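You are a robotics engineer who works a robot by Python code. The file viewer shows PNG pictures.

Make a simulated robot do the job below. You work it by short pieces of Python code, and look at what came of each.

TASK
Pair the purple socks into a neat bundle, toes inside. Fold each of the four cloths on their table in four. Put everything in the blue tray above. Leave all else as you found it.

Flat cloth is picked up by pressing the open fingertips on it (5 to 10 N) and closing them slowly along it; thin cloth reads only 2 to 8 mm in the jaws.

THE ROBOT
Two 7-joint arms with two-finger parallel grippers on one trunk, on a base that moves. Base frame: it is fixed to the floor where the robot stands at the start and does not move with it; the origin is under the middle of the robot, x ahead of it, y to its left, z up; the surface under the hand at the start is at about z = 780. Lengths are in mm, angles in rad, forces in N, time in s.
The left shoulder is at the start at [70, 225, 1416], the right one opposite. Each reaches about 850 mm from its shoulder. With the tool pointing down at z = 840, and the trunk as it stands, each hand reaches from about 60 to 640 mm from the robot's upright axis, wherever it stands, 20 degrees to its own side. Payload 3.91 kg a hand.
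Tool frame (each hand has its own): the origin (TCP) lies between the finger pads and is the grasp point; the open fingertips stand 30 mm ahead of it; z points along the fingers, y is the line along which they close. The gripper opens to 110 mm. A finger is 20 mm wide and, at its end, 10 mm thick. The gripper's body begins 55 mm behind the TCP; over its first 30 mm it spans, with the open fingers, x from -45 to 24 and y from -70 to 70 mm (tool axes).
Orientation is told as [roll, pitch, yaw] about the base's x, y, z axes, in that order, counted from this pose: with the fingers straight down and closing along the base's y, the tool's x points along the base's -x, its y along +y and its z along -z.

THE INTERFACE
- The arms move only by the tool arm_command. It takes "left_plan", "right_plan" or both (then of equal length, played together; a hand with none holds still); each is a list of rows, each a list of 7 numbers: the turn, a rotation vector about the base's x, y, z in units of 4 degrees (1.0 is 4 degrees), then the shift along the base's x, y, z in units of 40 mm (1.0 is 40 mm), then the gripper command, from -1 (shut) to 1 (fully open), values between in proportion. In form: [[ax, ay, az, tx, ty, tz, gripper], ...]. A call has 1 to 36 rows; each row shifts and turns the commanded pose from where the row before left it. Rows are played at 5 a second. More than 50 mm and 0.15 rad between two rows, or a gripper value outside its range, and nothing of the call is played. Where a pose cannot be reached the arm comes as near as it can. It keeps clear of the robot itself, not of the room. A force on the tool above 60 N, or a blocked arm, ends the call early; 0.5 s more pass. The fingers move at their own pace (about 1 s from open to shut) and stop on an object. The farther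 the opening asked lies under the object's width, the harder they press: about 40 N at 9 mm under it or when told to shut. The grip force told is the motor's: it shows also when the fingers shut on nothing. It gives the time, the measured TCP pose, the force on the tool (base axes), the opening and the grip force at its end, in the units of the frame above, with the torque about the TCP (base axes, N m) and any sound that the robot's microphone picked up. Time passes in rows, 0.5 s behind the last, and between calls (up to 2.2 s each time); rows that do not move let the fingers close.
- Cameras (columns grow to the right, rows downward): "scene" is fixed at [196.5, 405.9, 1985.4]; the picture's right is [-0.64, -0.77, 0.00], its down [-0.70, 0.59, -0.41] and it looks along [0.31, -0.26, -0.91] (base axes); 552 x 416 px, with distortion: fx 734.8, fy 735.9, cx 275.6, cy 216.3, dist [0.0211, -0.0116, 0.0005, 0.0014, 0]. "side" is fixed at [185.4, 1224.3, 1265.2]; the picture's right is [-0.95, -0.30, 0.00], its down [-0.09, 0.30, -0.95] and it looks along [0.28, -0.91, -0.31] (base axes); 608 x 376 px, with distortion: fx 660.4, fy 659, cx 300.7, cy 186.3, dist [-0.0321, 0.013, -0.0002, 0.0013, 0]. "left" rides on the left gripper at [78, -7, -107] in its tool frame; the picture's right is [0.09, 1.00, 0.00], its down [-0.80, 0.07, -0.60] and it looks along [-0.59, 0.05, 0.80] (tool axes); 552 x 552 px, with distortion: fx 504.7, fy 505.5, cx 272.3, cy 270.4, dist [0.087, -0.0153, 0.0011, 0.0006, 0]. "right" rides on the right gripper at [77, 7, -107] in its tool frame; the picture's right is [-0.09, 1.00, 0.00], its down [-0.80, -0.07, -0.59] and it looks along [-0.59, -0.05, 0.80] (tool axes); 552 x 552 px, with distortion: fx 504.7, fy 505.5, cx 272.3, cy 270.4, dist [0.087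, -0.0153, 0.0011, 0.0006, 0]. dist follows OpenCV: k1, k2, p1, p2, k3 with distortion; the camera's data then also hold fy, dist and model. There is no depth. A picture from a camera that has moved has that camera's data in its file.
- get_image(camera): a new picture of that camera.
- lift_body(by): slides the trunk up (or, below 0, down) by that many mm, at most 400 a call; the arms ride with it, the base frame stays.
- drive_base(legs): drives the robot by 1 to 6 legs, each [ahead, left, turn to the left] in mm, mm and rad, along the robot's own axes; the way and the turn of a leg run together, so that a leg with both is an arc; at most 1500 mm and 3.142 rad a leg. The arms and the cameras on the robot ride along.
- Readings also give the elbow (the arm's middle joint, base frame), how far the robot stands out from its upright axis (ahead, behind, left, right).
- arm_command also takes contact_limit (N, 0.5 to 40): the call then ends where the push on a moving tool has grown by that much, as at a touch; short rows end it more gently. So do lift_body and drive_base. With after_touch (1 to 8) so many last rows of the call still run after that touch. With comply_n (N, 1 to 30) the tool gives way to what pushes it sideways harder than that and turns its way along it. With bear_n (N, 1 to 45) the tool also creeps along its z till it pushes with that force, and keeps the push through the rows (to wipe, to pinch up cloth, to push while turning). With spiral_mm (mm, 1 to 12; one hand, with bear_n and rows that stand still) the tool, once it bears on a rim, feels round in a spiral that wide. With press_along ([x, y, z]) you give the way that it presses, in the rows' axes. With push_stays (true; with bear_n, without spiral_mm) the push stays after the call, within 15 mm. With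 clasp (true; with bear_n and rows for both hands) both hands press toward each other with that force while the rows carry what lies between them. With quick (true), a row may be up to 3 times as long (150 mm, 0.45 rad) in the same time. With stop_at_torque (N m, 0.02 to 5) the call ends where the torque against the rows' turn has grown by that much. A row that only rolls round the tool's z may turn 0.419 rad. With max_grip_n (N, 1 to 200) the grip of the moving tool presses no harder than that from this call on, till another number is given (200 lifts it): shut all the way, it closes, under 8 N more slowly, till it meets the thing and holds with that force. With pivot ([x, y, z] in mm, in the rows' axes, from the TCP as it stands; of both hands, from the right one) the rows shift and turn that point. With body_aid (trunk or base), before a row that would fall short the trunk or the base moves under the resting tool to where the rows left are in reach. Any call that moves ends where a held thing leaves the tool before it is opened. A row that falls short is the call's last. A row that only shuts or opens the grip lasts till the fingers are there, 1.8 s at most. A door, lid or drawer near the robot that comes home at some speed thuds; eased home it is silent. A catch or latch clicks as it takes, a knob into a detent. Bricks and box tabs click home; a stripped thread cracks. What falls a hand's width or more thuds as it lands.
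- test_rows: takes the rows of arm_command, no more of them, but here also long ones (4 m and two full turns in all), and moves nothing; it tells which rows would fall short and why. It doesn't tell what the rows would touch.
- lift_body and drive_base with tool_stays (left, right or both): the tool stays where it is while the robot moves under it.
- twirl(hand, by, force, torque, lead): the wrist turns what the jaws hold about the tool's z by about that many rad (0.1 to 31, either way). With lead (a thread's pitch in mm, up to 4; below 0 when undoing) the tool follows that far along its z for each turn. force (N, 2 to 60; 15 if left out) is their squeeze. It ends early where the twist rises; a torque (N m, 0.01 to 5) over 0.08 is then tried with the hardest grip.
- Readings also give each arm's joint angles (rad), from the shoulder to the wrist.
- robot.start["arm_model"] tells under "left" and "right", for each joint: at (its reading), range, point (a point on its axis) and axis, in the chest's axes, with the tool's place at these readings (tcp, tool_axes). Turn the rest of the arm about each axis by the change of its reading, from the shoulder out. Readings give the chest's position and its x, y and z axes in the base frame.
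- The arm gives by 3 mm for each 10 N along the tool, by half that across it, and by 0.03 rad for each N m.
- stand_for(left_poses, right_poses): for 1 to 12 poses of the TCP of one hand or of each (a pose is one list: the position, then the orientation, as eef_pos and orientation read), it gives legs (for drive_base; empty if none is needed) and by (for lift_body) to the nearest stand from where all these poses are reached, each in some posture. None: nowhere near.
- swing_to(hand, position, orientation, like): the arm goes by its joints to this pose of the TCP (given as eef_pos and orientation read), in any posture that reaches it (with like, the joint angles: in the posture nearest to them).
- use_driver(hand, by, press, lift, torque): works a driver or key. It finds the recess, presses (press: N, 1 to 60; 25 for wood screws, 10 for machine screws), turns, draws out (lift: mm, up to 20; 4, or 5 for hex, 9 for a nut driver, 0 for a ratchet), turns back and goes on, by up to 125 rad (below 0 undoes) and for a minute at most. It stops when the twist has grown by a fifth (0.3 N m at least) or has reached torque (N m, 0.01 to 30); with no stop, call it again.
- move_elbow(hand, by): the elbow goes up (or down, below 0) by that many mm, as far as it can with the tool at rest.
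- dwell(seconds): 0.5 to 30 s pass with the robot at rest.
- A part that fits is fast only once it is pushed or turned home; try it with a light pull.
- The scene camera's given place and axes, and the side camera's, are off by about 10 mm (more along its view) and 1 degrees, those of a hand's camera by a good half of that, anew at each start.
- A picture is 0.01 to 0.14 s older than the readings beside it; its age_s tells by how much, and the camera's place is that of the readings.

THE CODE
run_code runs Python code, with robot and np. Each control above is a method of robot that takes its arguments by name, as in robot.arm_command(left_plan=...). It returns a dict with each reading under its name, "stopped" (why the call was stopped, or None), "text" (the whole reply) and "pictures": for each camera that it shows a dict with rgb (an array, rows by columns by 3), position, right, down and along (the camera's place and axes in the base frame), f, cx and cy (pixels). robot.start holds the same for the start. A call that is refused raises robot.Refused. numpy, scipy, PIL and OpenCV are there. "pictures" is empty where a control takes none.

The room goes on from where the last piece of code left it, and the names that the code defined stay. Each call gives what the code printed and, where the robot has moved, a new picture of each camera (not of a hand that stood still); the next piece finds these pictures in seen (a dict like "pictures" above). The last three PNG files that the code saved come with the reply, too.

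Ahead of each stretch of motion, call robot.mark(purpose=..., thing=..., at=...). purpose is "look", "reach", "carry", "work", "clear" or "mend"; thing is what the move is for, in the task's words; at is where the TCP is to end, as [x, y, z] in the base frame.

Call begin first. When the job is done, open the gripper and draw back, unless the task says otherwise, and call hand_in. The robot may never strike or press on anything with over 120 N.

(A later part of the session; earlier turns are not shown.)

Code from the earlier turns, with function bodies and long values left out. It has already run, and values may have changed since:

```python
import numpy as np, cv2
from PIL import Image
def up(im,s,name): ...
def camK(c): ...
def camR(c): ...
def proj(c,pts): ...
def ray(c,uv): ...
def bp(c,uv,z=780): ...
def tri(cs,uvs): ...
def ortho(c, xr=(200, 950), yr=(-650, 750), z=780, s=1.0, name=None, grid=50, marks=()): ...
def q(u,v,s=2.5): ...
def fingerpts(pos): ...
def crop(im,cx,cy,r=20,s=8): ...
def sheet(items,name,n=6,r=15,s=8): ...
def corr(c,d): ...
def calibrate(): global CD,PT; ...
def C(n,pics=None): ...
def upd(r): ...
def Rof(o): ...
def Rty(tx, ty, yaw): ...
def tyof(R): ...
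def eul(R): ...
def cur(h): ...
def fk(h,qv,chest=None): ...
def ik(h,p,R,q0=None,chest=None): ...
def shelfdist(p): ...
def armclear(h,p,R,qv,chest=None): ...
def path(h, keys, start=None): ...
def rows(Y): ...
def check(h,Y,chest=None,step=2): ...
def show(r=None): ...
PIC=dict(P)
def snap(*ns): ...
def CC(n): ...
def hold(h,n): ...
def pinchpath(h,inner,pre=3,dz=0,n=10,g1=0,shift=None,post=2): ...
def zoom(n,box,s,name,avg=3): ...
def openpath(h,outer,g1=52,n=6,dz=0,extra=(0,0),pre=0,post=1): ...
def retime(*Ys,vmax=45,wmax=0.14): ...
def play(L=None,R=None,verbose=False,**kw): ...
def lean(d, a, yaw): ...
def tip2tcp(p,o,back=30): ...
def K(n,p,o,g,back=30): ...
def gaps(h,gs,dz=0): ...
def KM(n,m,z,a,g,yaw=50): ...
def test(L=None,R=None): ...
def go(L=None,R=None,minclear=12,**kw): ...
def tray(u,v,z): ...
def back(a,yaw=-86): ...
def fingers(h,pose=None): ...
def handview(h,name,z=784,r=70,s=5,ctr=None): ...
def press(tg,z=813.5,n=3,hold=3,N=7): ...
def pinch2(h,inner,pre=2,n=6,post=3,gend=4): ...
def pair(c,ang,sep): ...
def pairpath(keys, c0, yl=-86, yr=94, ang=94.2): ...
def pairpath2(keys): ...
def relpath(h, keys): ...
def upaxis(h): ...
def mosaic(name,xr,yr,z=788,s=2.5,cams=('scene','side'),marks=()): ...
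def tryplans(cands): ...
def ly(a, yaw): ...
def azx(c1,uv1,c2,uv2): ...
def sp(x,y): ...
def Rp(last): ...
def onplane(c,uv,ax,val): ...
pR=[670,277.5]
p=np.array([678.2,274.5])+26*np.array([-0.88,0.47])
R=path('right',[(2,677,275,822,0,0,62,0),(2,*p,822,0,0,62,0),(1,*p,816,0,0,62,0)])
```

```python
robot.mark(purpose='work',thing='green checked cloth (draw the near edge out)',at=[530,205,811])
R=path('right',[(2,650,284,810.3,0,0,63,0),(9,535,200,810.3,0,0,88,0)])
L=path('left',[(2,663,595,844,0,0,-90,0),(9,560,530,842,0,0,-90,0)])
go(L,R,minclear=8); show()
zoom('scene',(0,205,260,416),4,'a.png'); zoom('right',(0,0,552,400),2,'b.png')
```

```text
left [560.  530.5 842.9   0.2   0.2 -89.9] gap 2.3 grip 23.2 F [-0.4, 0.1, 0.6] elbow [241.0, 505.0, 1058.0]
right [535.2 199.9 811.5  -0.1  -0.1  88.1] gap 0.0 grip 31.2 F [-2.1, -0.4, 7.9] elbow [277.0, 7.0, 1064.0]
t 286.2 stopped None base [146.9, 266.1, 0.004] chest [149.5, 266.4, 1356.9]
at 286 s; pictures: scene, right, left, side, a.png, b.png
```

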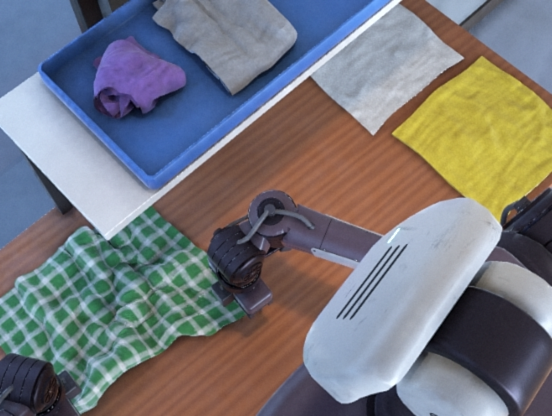

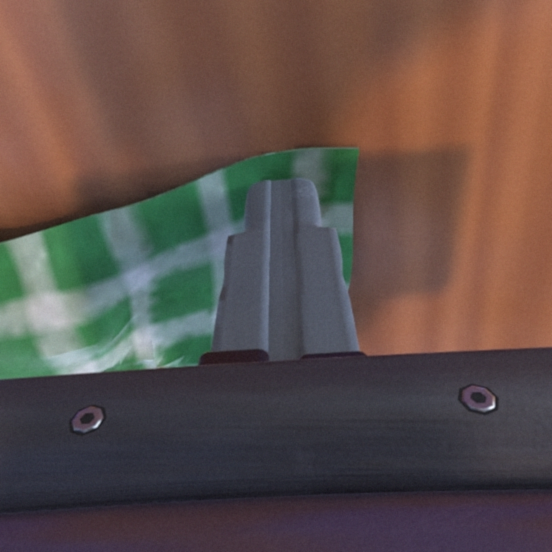

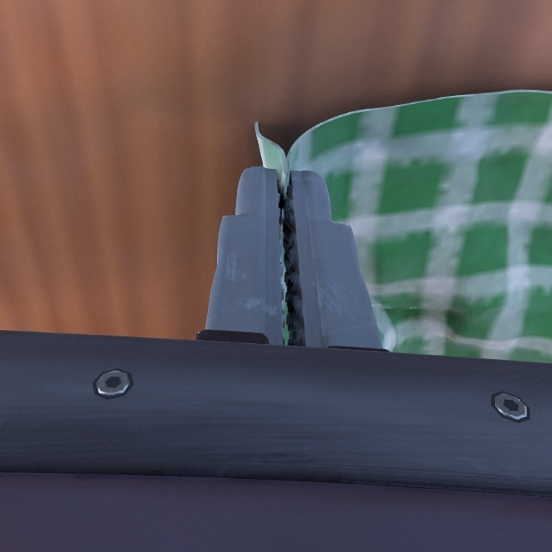

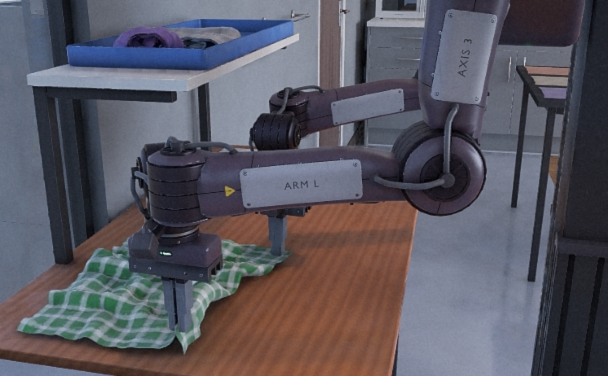

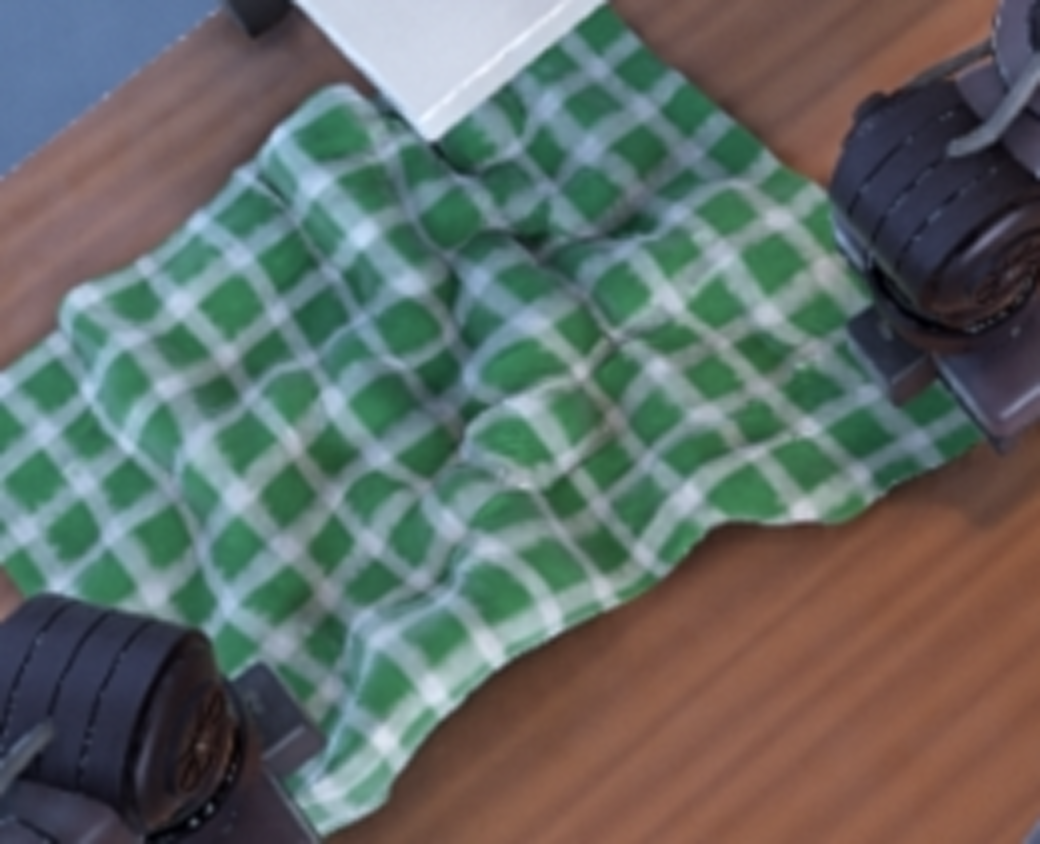

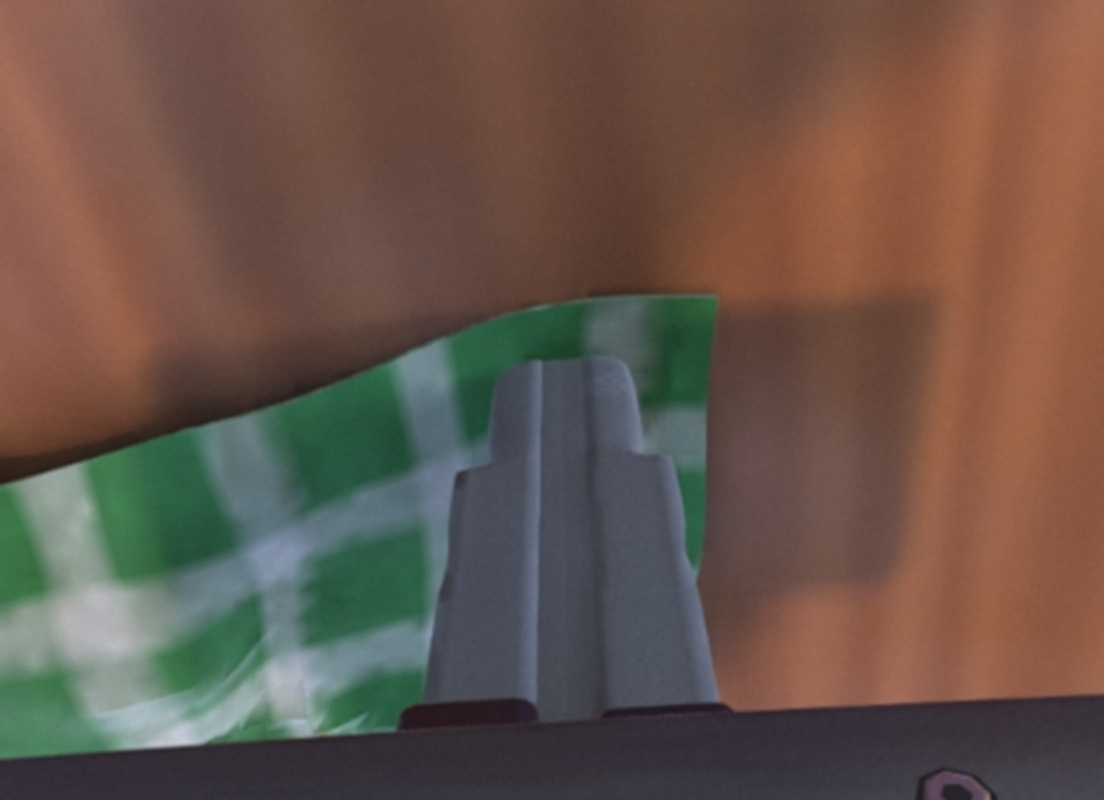

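```python
zoom('scene',(0,0,552,416),1,None,avg=5); zoom('side',(0,220,310,370),4,'a.png',avg=5)
ortho(CC('scene'),xr=(480,880),yr=(150,600),z=786,s=2.4,name='c.png',grid=20)
handview('right','b.png',r=70,s=6,z=783,ctr=[560,210])
```

```text
at 286 s; pictures: a.png, c.png, b.png
```

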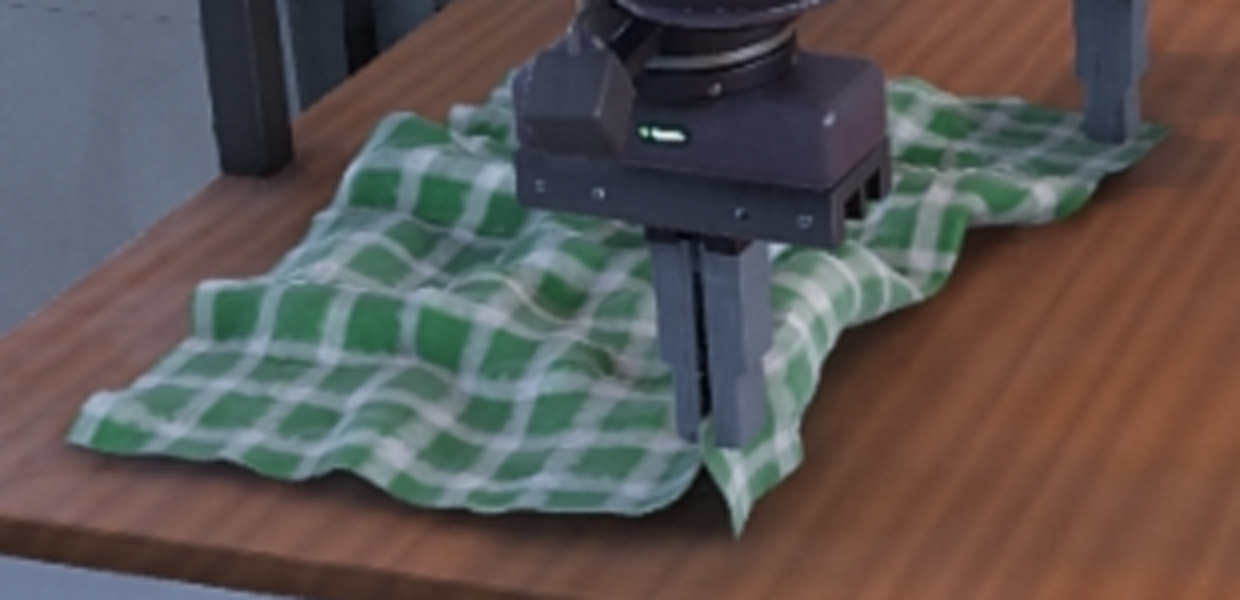

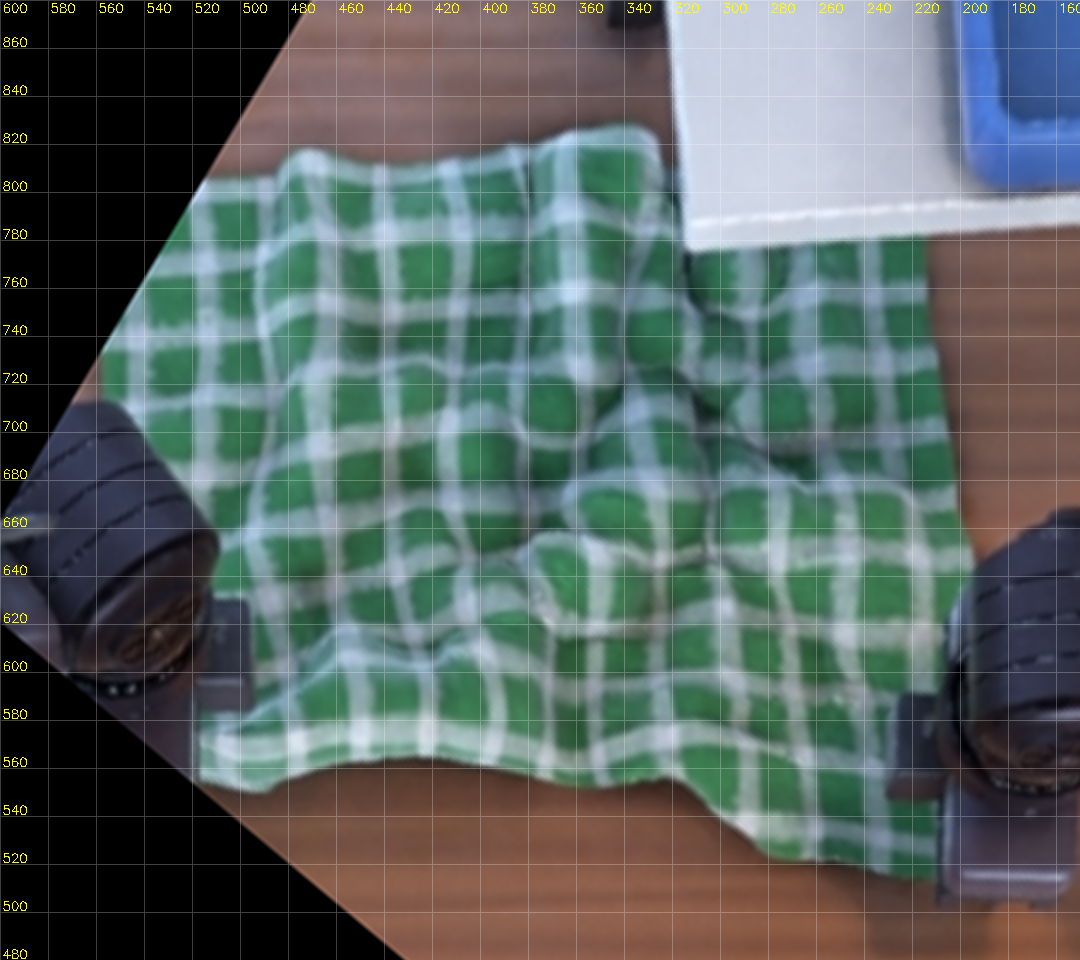

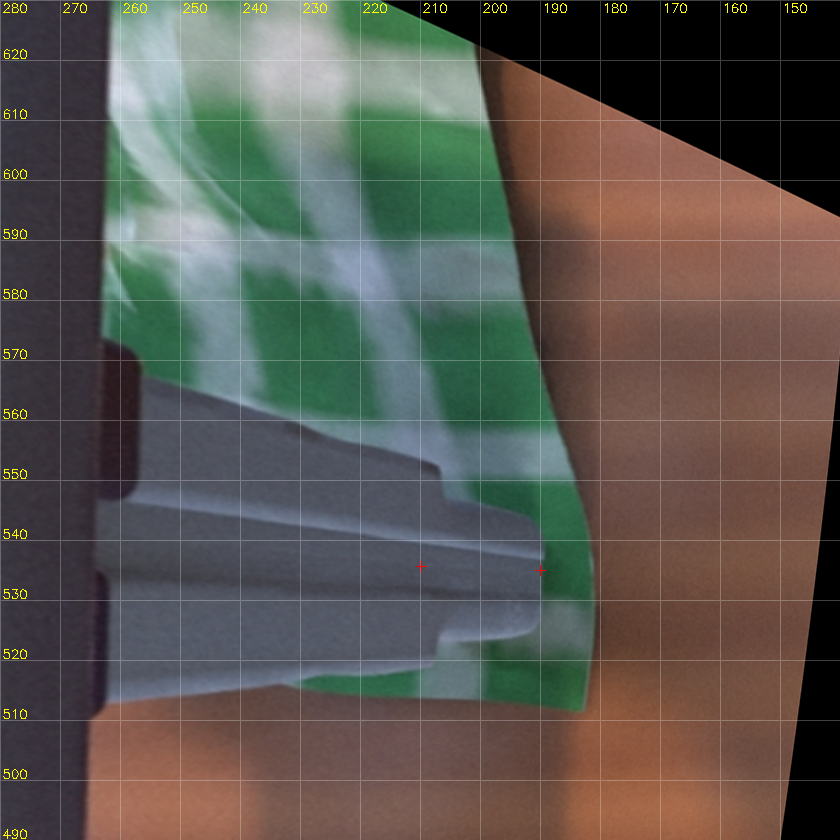

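```python
def pinch3(h,inner,frac=0.6,pre=1,n=9,post=2):
    s=cur(h); g0=s[6]; inner=np.array(inner[:2],float); inner/=np.linalg.norm(inner)
    gs=[g0]*pre+list(np.linspace(g0,10,n)[1:])+[0]*(post+1); Y=[s.copy()]; prev=g0
    for g in gs:
        y=s.copy(); y[6]=g; y[:2]+=inner*frac*(g0-max(prev,3))/2; prev=g; Y.append(y)
    return np.array(Y)
robot.mark(purpose='reach',thing='green checked cloth (pinch right corner)',at=[545,199,812])
pR=[545,199]
R=path('right',[(2,536,200,826,0,0,88,8),(3,*pR,826,0,0,92,46),(2,*pR,817,0,0,92,46)])
go(None,R)
press({'right':pR},z=812,n=2,hold=2,N=9)
zoom('right',(0,0,552,400),2,'b.png')
```

```text
pressed right [545.  199.8 811.6] [-2.5, 0.1, 10.2]
at 290 s; pictures: scene, right, side, b.png
```

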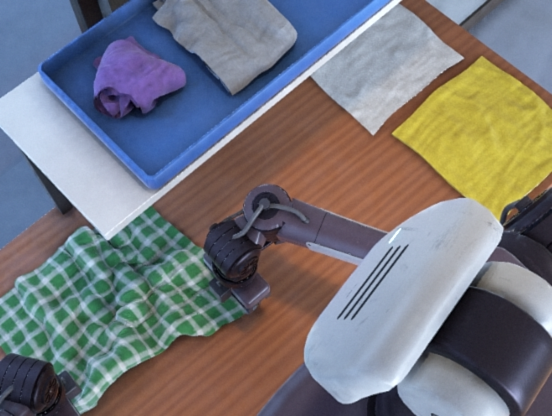

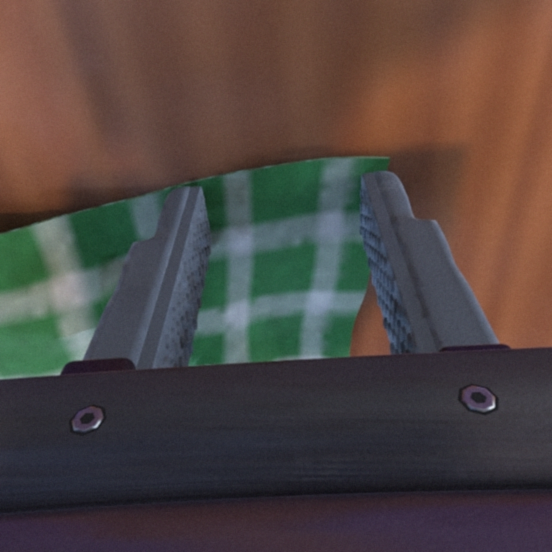

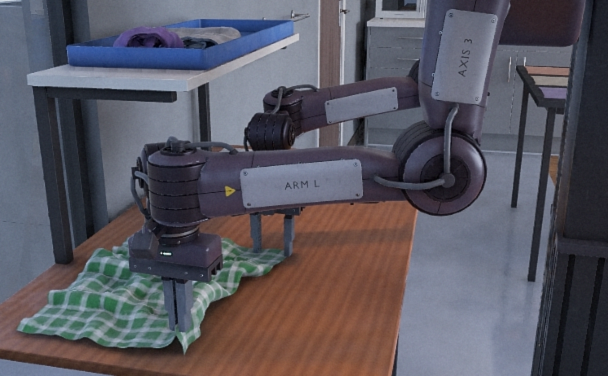

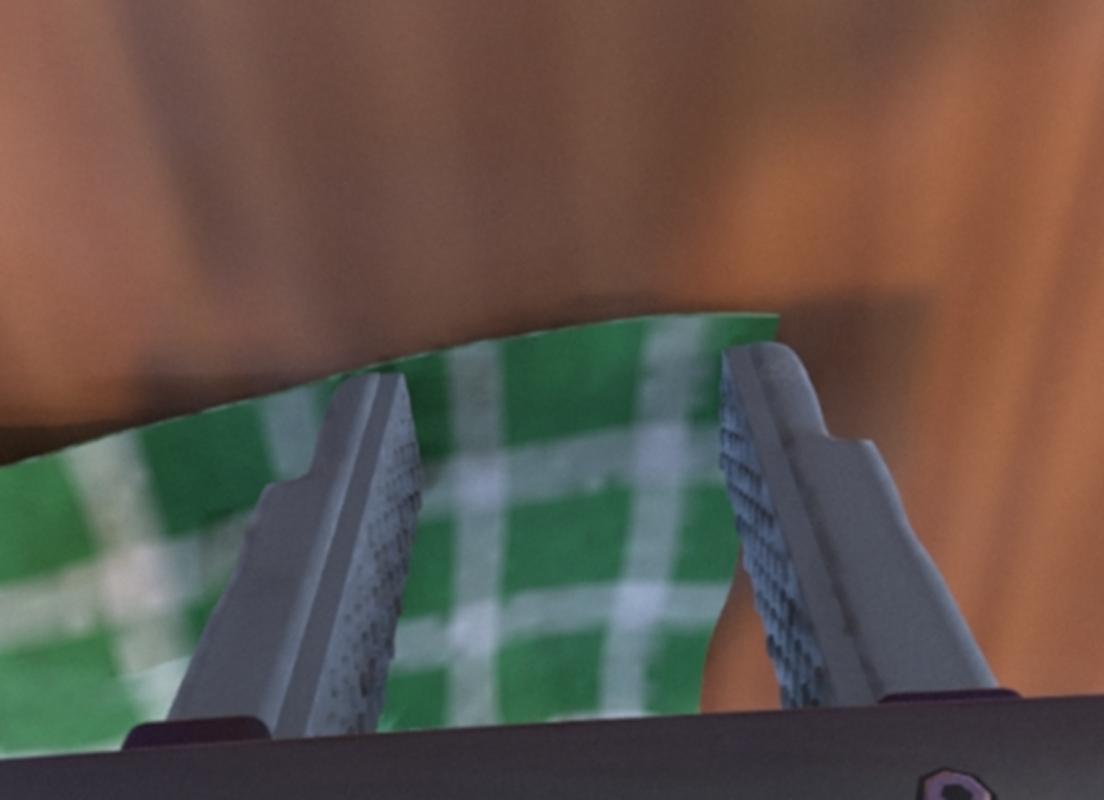

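```python
R=pinch3('right',(1,0.035),frac=0.6)
r=play(None,R,bear_n=9); show()
zoom('right',(0,0,552,400),2,'b.png')
```

```text
left [559.6 530.5 843.4   0.2   0.1 -89.9] gap 2.3 grip 22.7 F [-0.2, 0.0, 1.4] elbow [241.0, 505.0, 1058.0]
right [558.1 199.6 811.5   0.3   0.1  92.1] gap 2.7 grip 6.2 F [-2.1, 0.0, 10.2] elbow [299.0, 11.0, 1070.0]
t 292.8 stopped None base [146.9, 266.1, 0.004] chest [148.7, 266.1, 1356.9]
at 293 s; pictures: scene, right, side, b.png
```

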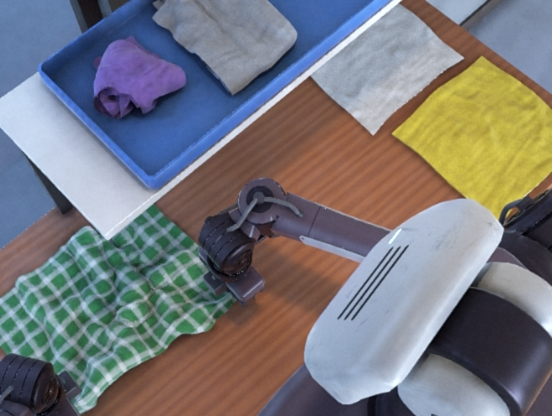

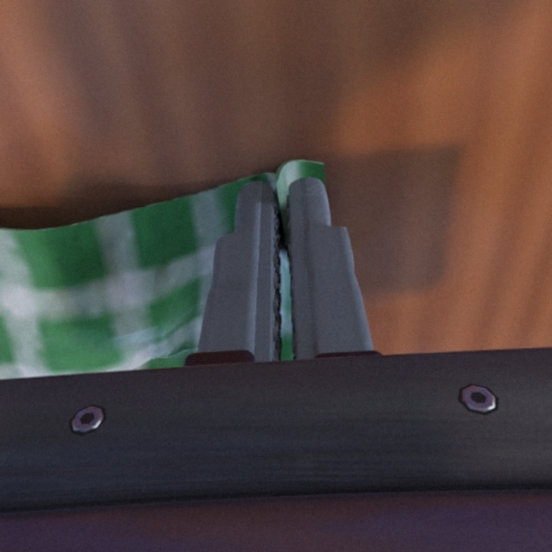

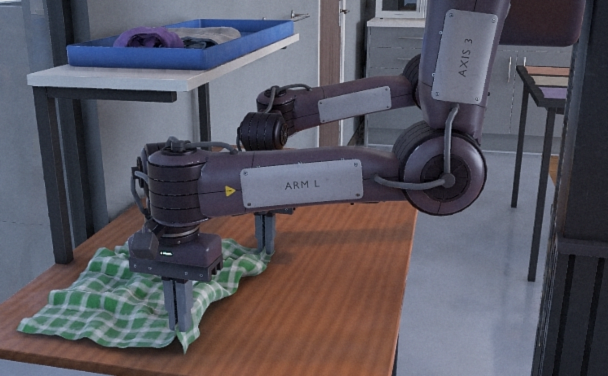

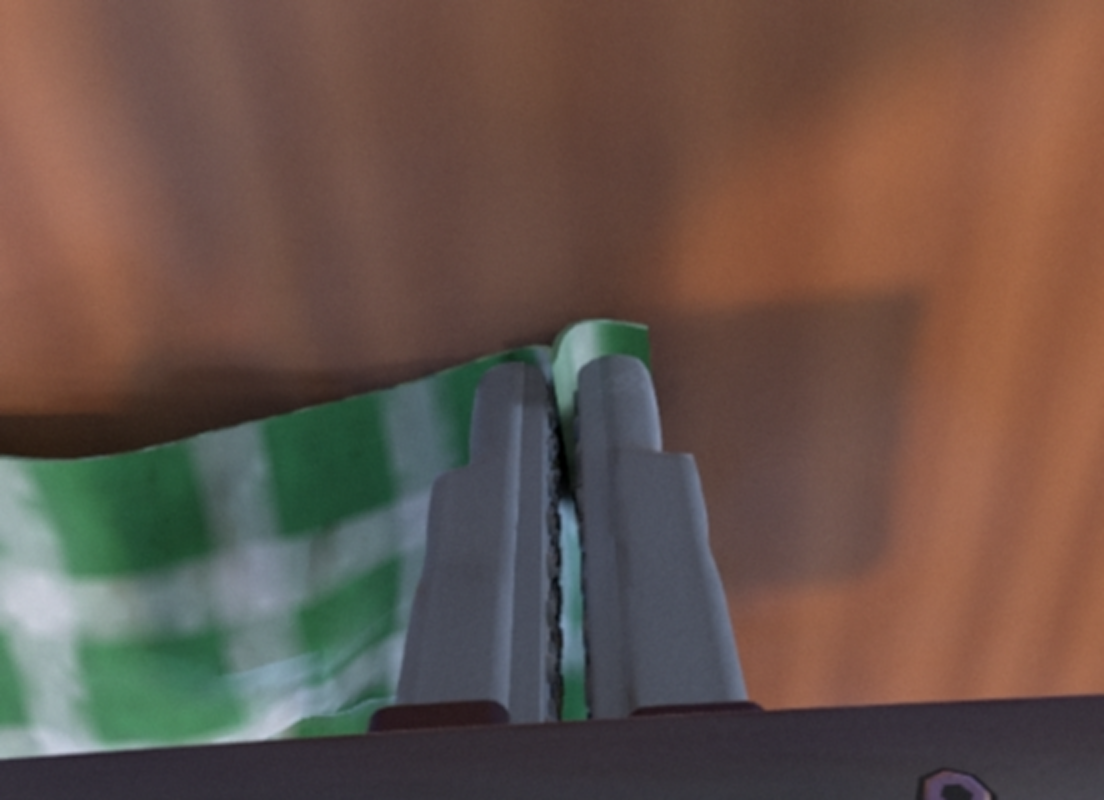

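```python
L,R=pairpath2([(3,(548,355),90,822,334,0,0),(6,(520,305),90,920,348,3,0),(6,(505,266),90,1005,354,8,0)])
print(L[[0,3,9,15]].round(),R[[0,3,9,15]].round()); print(test(L,R)); check('left',L); check('right',R)
# later poses, with the base at (70,40) and trunk 1416
for bx in (40,70,100):
  ch=np.array([bx+3,40,1416.])
  for (x,z,a) in [(430,1065,8),(420,1040,5),(540,905,0),(480,860,-15),(450,810,-35),(450,790,-40),(450,783,0)]:
    o=lean([1,0],-a,90); p=tip2tcp(np.array([x,40-177,z]),o); Rm=Rty(*o)
    qv,e=ik('right',p,Rm,np.array([0.1,0.1,-0.2,1.4,0,-1.5,-1.2]),ch); print(bx,x,z,a,'err %.1f'%e,qv.round(2),round(armclear('right',p,Rm,qv,ch)))
```

```text
[[ 560.  530.  843.    0.    0.  -90.    0.]
 [ 548.  522.  852.    0.    0.  -90.    0.]
 [ 518.  479.  950.   -0.   -3.  -90.    0.]
 [ 501.  443. 1035.   -0.   -8.  -90.    0.]] [[ 558.  200.  812.    0.    0.   92.    0.]
 [ 548.  188.  852.    0.    0.   90.    0.]
 [ 518.  131.  950.   -0.   -3.   90.    0.]
 [ 501.   89. 1035.   -0.   -8.   90.    0.]]
every row is in reach
left ik err max 0.0 shelf clearance [171, 168, 161, 151, 144, 122, 109, 102, 100] q [-0.26 -0.25  0.03  2.34 -0.56 -1.98 -1.18]
right ik err max 0.0 shelf clearance [75, 62, 56, 65, 80, 67, 64, 70, 74] q [-0.26 -0.23  0.02  2.34 -0.55 -1.98 -1.17]
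40 430 1065 8 err 0.0 [-0.15  0.05 -0.17  2.26 -0.01 -1.97 -1.38] 172
40 420 1040 5 err 0.0 [-0.18  0.04 -0.16  2.21 -0.02 -1.94 -1.39] 172
40 540 905 0 err 0.0 [ 0.18 -0.02 -0.09  1.45 -0.11 -1.63 -1.37] 78
40 480 860 -15 err 0.0 [ 0.18 -0.05 -0.06  1.3  -0.1  -1.74 -1.4 ] 81
40 450 810 -35 err 0.0 [ 0.45 -0.06 -0.02  0.69 -0.09 -1.76 -1.42] 88
40 450 790 -40 err 4.2 [ 0.74 -0.07 -0.01  0.13 -0.   -1.55 -1.49] 101
40 450 783 0 err 0.0 [-0.05  0.04 -0.15  1.37 -0.12 -1.31 -1.29] 184
70 430 1065 8 err 0.0 [-0.25  0.08 -0.19  2.35 -0.   -1.96 -1.36] 172
70 420 1040 5 err 0.0 [-0.29  0.07 -0.18  2.31 -0.01 -1.93 -1.37] 172
70 540 905 0 err 0.0 [ 0.08 -0.01 -0.1   1.56 -0.1  -1.64 -1.37] 78
70 480 860 -15 err 0.0 [ 0.07 -0.04 -0.07  1.42 -0.09 -1.76 -1.4 ] 81
70 450 810 -35 err 0.0 [ 0.31 -0.07 -0.02  0.9  -0.09 -1.82 -1.42] 88
70 450 790 -40 err 0.0 [ 0.47 -0.07 -0.01  0.56 -0.09 -1.73 -1.42] 106
70 450 783 0 err 0.0 [-0.15  0.06 -0.16  1.46 -0.12 -1.3  -1.28] 184
100 430 1065 8 err 0.0 [-0.36  0.11 -0.2   2.44  0.   -1.93 -1.34] 172
100 420 1040 5 err 0.0 [-0.4   0.11 -0.2   2.39  0.   -1.9  -1.35] 172
100 540 905 0 err 0.0 [-0.02 -0.01 -0.11  1.67 -0.1  -1.65 -1.37] 78
100 480 860 -15 err 0.0 [-0.03 -0.04 -0.08  1.53 -0.09 -1.77 -1.4 ] 81
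100 450 810 -35 err 0.0 [ 0.18 -0.07 -0.03  1.05 -0.09 -1.85 -1.42] 88
100 450 790 -40 err 0.0 [ 0.31 -0.07 -0.02  0.79 -0.09 -1.8  -1.42] 106
100 450 783 0 err 0.0 [-0.24  0.08 -0.18  1.54 -0.11 -1.29 -1.27] 184
at 293 s; pictures: scene, side
```

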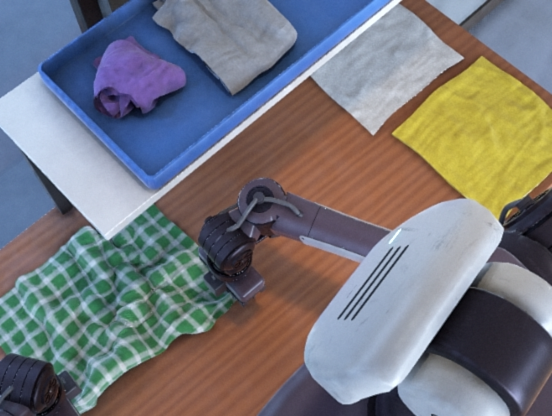

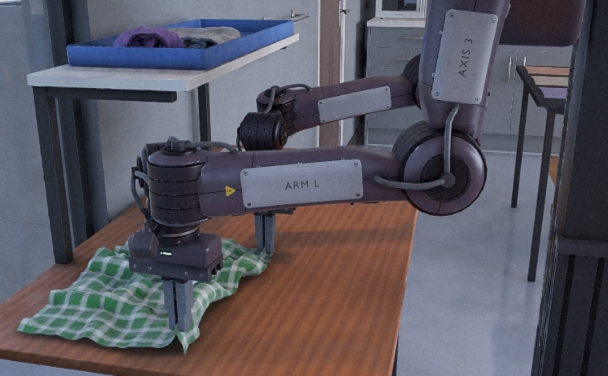

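```python
robot.mark(purpose='carry',thing='green checked cloth (lift to hang it out)',at=[500,266,1095])
L,R=pairpath2([(3,(548,355),90,822,334,0,0),(6,(520,305),90,920,348,4,0),(6,(508,266),90,1005,354,12,0)])
go(L,R,max_grip_n=25)
upd(robot.lift_body(by=60)); show()
zoom('side',(0,60,400,376),3,'a.png')
```

```text
left [ 502.4  442.9 1092.6   -0.3  -11.9  -90. ] gap 2.3 grip 22.9 F [0.4, 0.9, -2.0] elbow [137.0, 479.0, 1127.0]
right [ 501.3   87.5 1090.2   -0.1  -12.    90. ] gap 2.7 grip 22.7 F [-0.8, 0.0, 2.3] elbow [415.0, -185.0, 1431.0]
t 301.5 stopped None base [146.9, 266.1, 0.004] chest [149.8, 264.5, 1416.7]
at 302 s; pictures: scene, right, left, side, a.png
```

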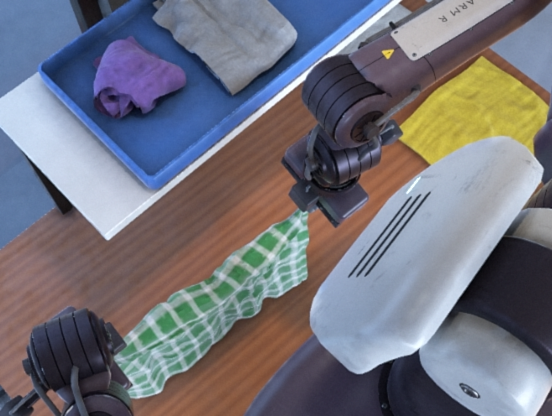

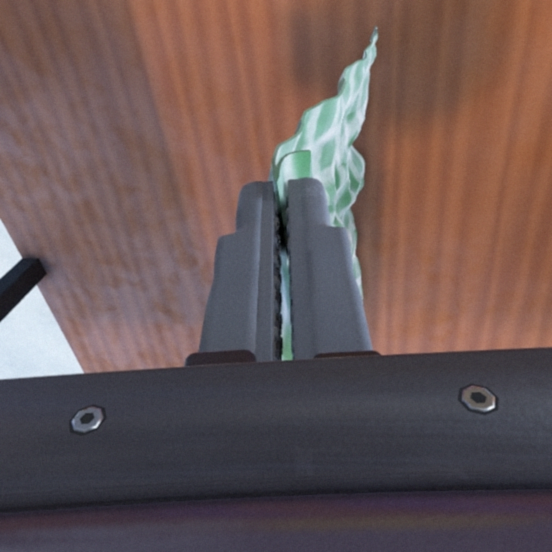

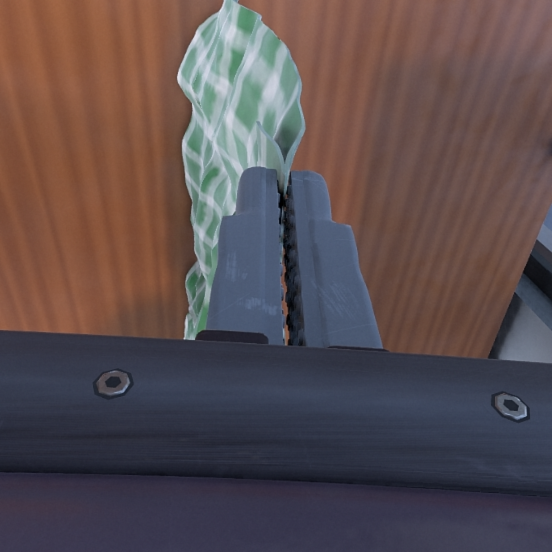

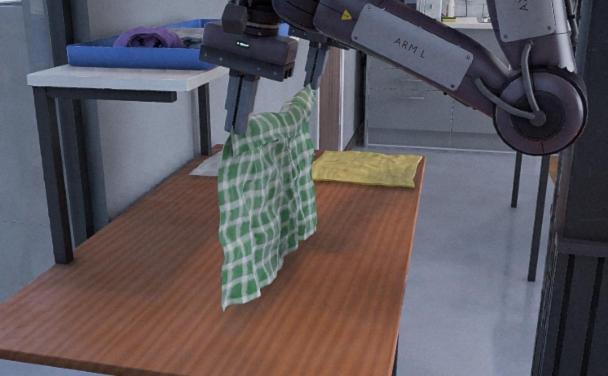

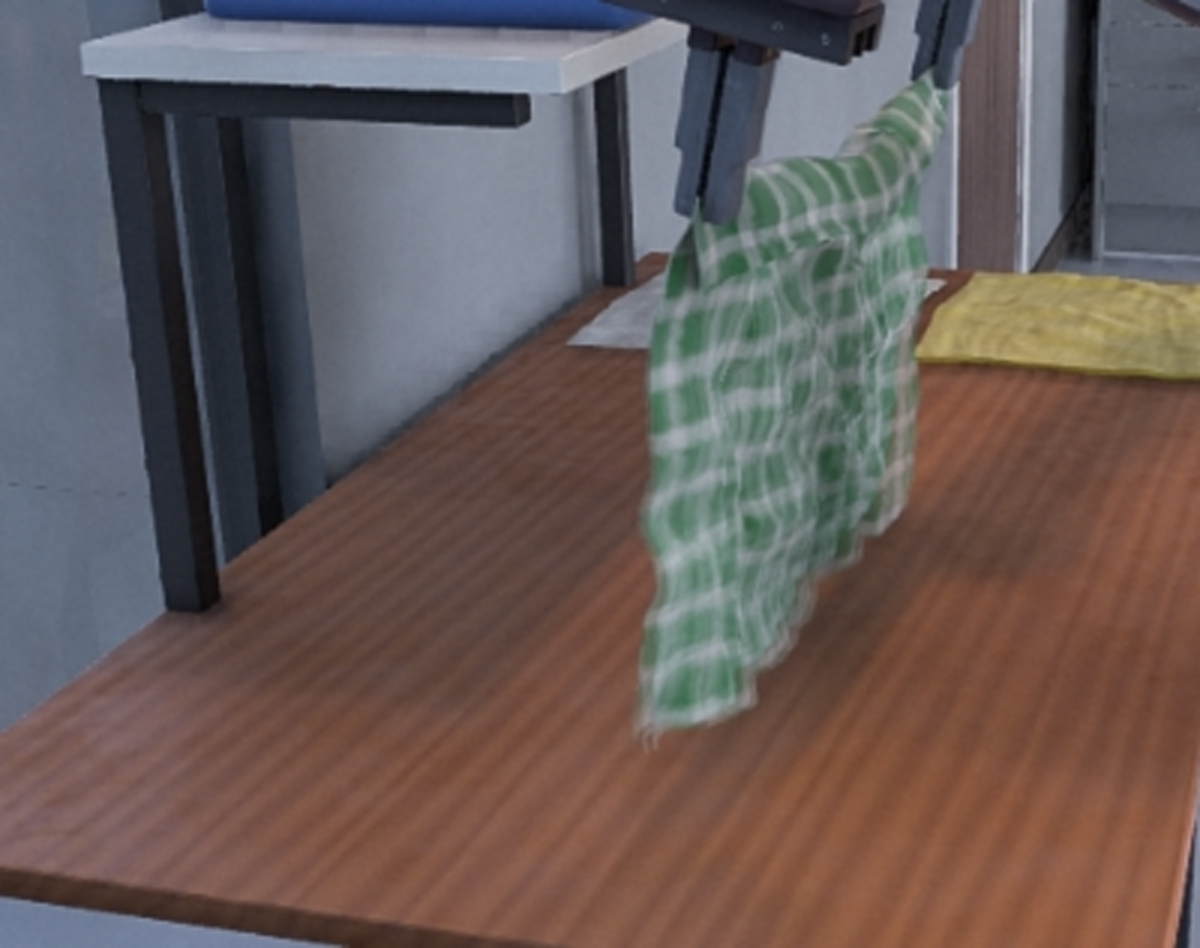

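```python
robot.mark(purpose='carry',thing='green checked cloth (to the free middle of the table)',at=[430,40,1092])
upd(robot.drive_base(legs=[[-72,-226,0]])); show()
zoom('side',(150,40,400,300),4,'a.png',avg=1)
zoom('scene',(0,0,552,416),2,'b.png',avg=1)
snap('left','right')
Image.fromarray(np.hstack([PIC['left']['rgb'],PIC['right']['rgb']])).save('c.png')
```

```text
left [ 431.   215.9 1093.1   -0.   -12.1  -90.6] gap 2.3 grip 22.8 F [1.6, 0.9, -0.7] elbow [65.9, 258.0, 1127.0]
right [ 427.4 -139.4 1090.7   -0.1  -12.1   89.6] gap 2.7 grip 22.8 F [-0.6, 0.5, 2.3] elbow [339.0, -410.0, 1431.0]
t 305.0 stopped None base [75.6, 42.5, -0.008] chest [76.8, 39.9, 1416.7]
at 307 s; pictures: scene, right, left, side, a.png, b.png, c.png
```

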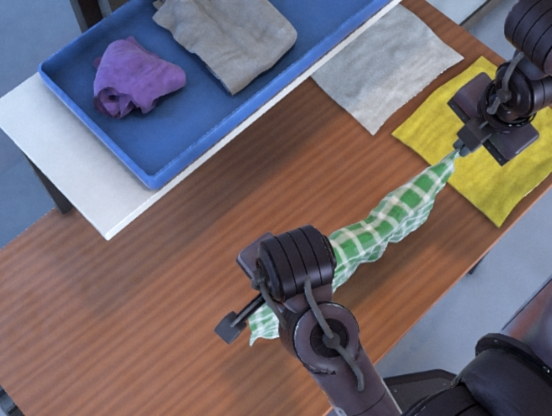

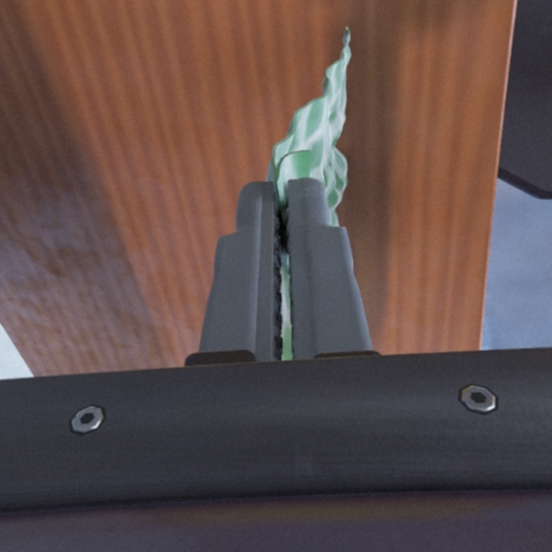

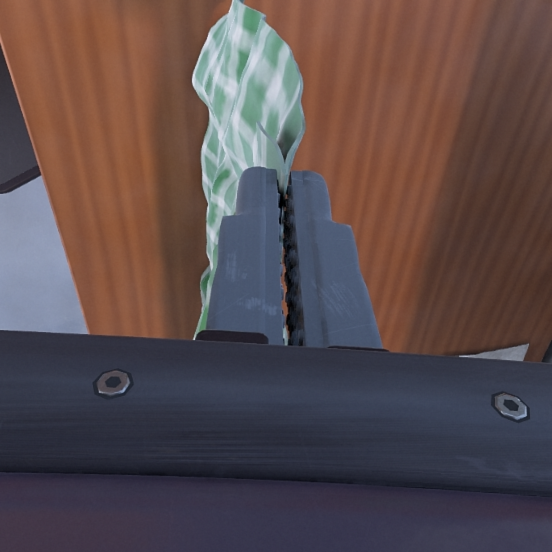

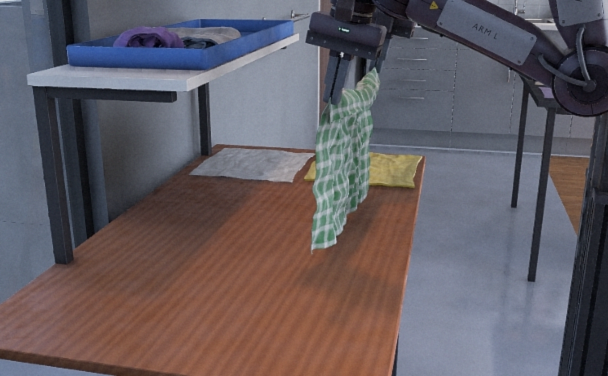

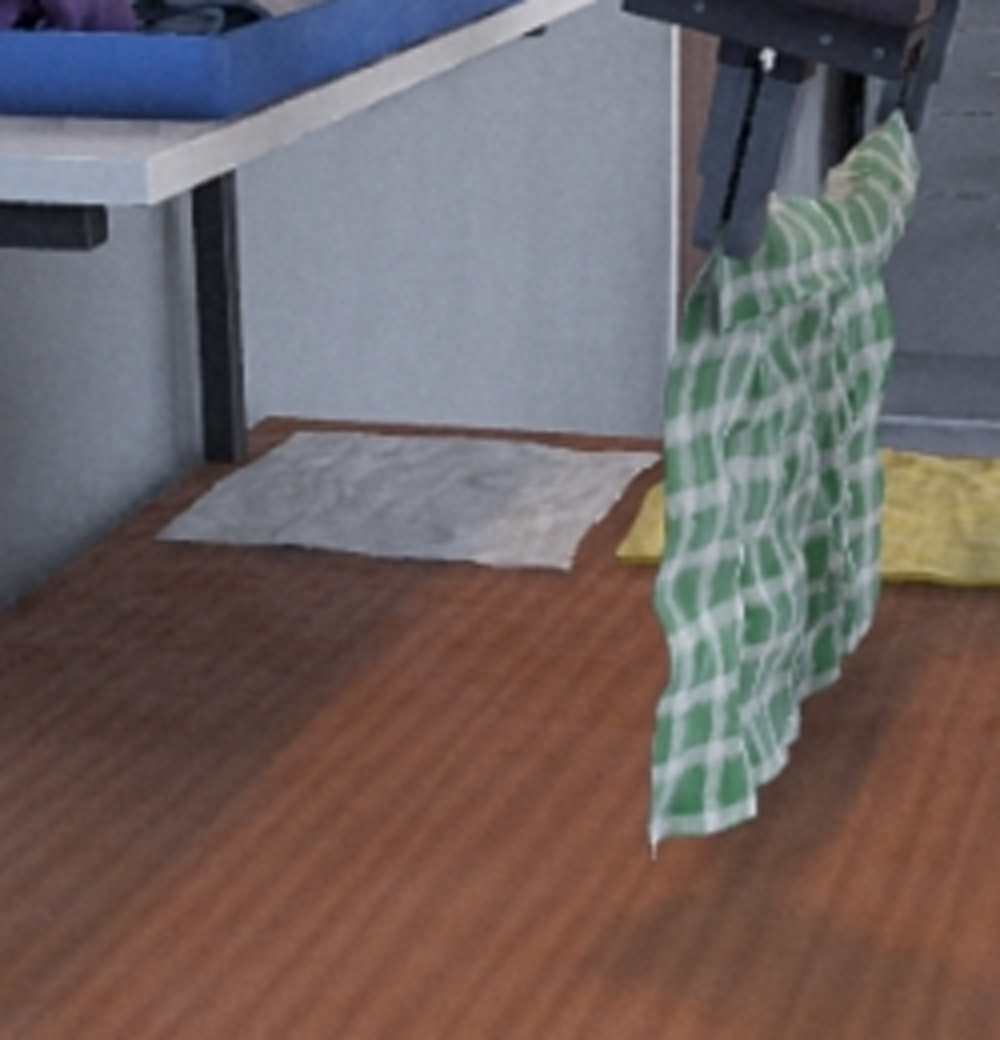

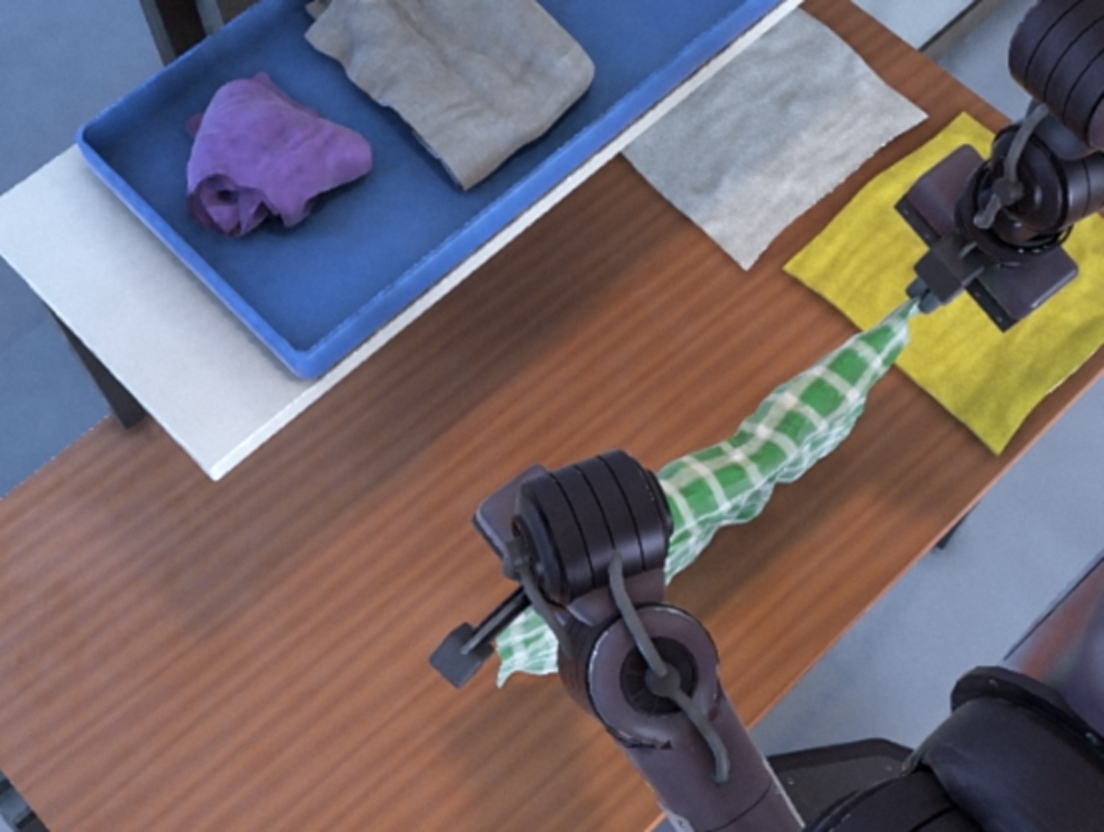

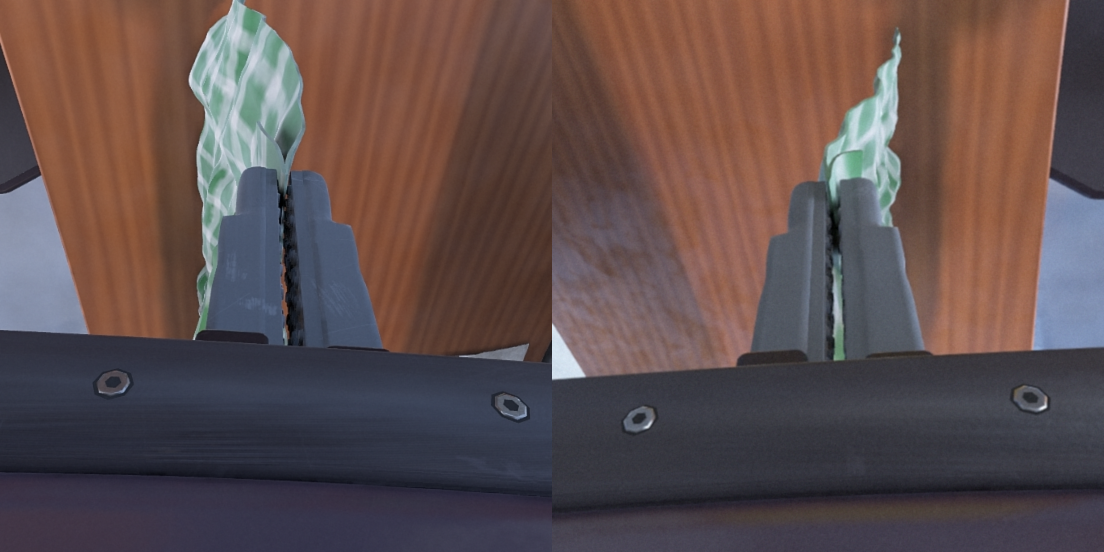

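```python
print(tri([CC('side'),CC('scene')],[(150+653/4,40+858/4),(499/2,688/2)]))
print(tri([CC('side'),CC('right')],[(150+868/4,40+630/4),(897-552,28)]))
print([ (cur(h)[:3]+30*Rty(*cur(h)[3:6])[:,2]).round(1) for h in('left','right')])
```

```text
(array([460.92, 240.25, 807.38]), [np.float64(3.335294699442272), np.float64(3.3352946994423025)])
(array([ 440.8 , -128.66,  786.77]), [np.float64(2.8995343867294228), np.float64(2.899534386729396)])
[array([ 437.3,  215.9, 1063.8]), array([ 433.7, -139.4, 1061.4])]
at 307 s; pictures: none, as the robot has not moved
```

```python
def two(keys,yl,yr,dR=(0,0),g=0):
    # keys: n, tip x, tip z, lean back ; dR = extra (x,z) for the right
    kl=[K(n,[x,yl,z],lean([1,0],-a,-90),g) for n,x,z,a in keys]
    kr=[K(n,[x+dR[0],yr,z+dR[1]],lean([1,0],-a,90),g) for n,x,z,a in keys]
    return path('left',kl),path('right',kr)
L,R=two([(5,375,1058,16),(3,395,1032,15),(4,450,1000,13),(4,505,955,11),(5,558,905,8)],218,-141,dR=(0,10))
print(test(L,R)); check('left',L); check('right',R)
```

```text
left hand would fall short: row 4, 5 (row 4: joint 4, 5 at its end (1 is at the shoulder); short by 7.0 mm and 0.0 rad; another posture of the arm reaches the last pose; with body_aid the robot looks for a place from which the rows are in reach)
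right hand would fall short: row 4 (row 4: joint 4, 5 at its end (1 is at the shoulder); short by 9.0 mm and 0.017 rad; another posture of the arm reaches the last pose; with body_aid the robot looks for a place from which the rows are in reach)
left ik err max 14.5 shelf clearance [148, 192, 214, 212, 190, 162, 130, 100, 75, 61, 58, 60] q [ 0.11  0.08 -0.03  1.54 -0.91 -1.47 -0.63]
right ik err max 12.0 shelf clearance [176, 218, 239, 238, 217, 188, 155, 125, 98, 79, 69, 67] q [ 1.25  0.66 -1.82  1.54 -1.02 -0.34  0.82]
at 307 s; pictures: scene, side
```

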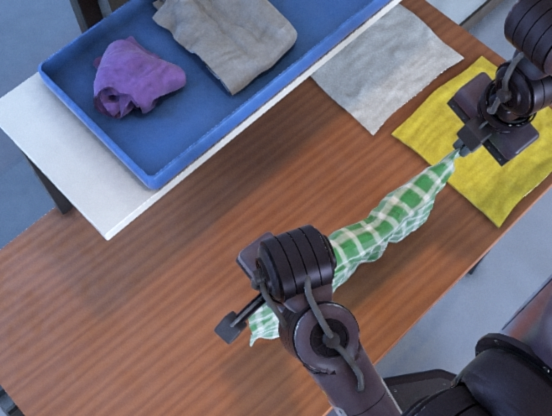

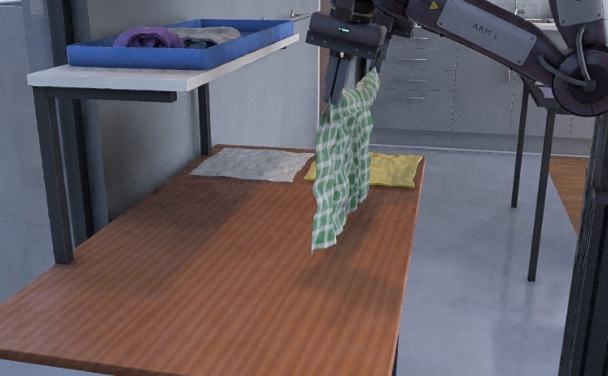

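```python
L,R=two([(5,394,1052,11),(3,412,1028,11),(4,465,998,11),(4,520,955,11),(5,570,905,10)],218,-141,dR=(0,9))
print(test(L,R))
robot.mark(purpose='work',thing='green checked cloth (lay lower half flat)',at=[565,40,935])
go(L,R); show()
zoom('side',(150,100,430,300),4,'a.png',avg=2)
zoom('scene',(150,100,500,400),3,'b.png',avg=2)
snap('left','right')
Image.fromarray(np.hstack([PIC['left']['rgb'],PIC['right']['rgb']])).save('c.png')
```

```text
every row is in reach
left [564.4 219.7 934.   -0.1 -10.3 -90. ] gap 2.3 grip 22.9 F [0.8, 2.7, 1.0] elbow [172.0, 277.0, 1118.0]
right [ 564.7 -139.3  943.7    0.3  -10.2   90.1] gap 2.7 grip 23.0 F [-1.4, 0.4, 1.1] elbow [389.0, -346.0, 1364.0]
t 311.7 stopped None base [75.7, 42.6, -0.008] chest [79.0, 41.6, 1417.4]
at 312 s; pictures: scene, right, left, side, a.png, b.png, c.png
```

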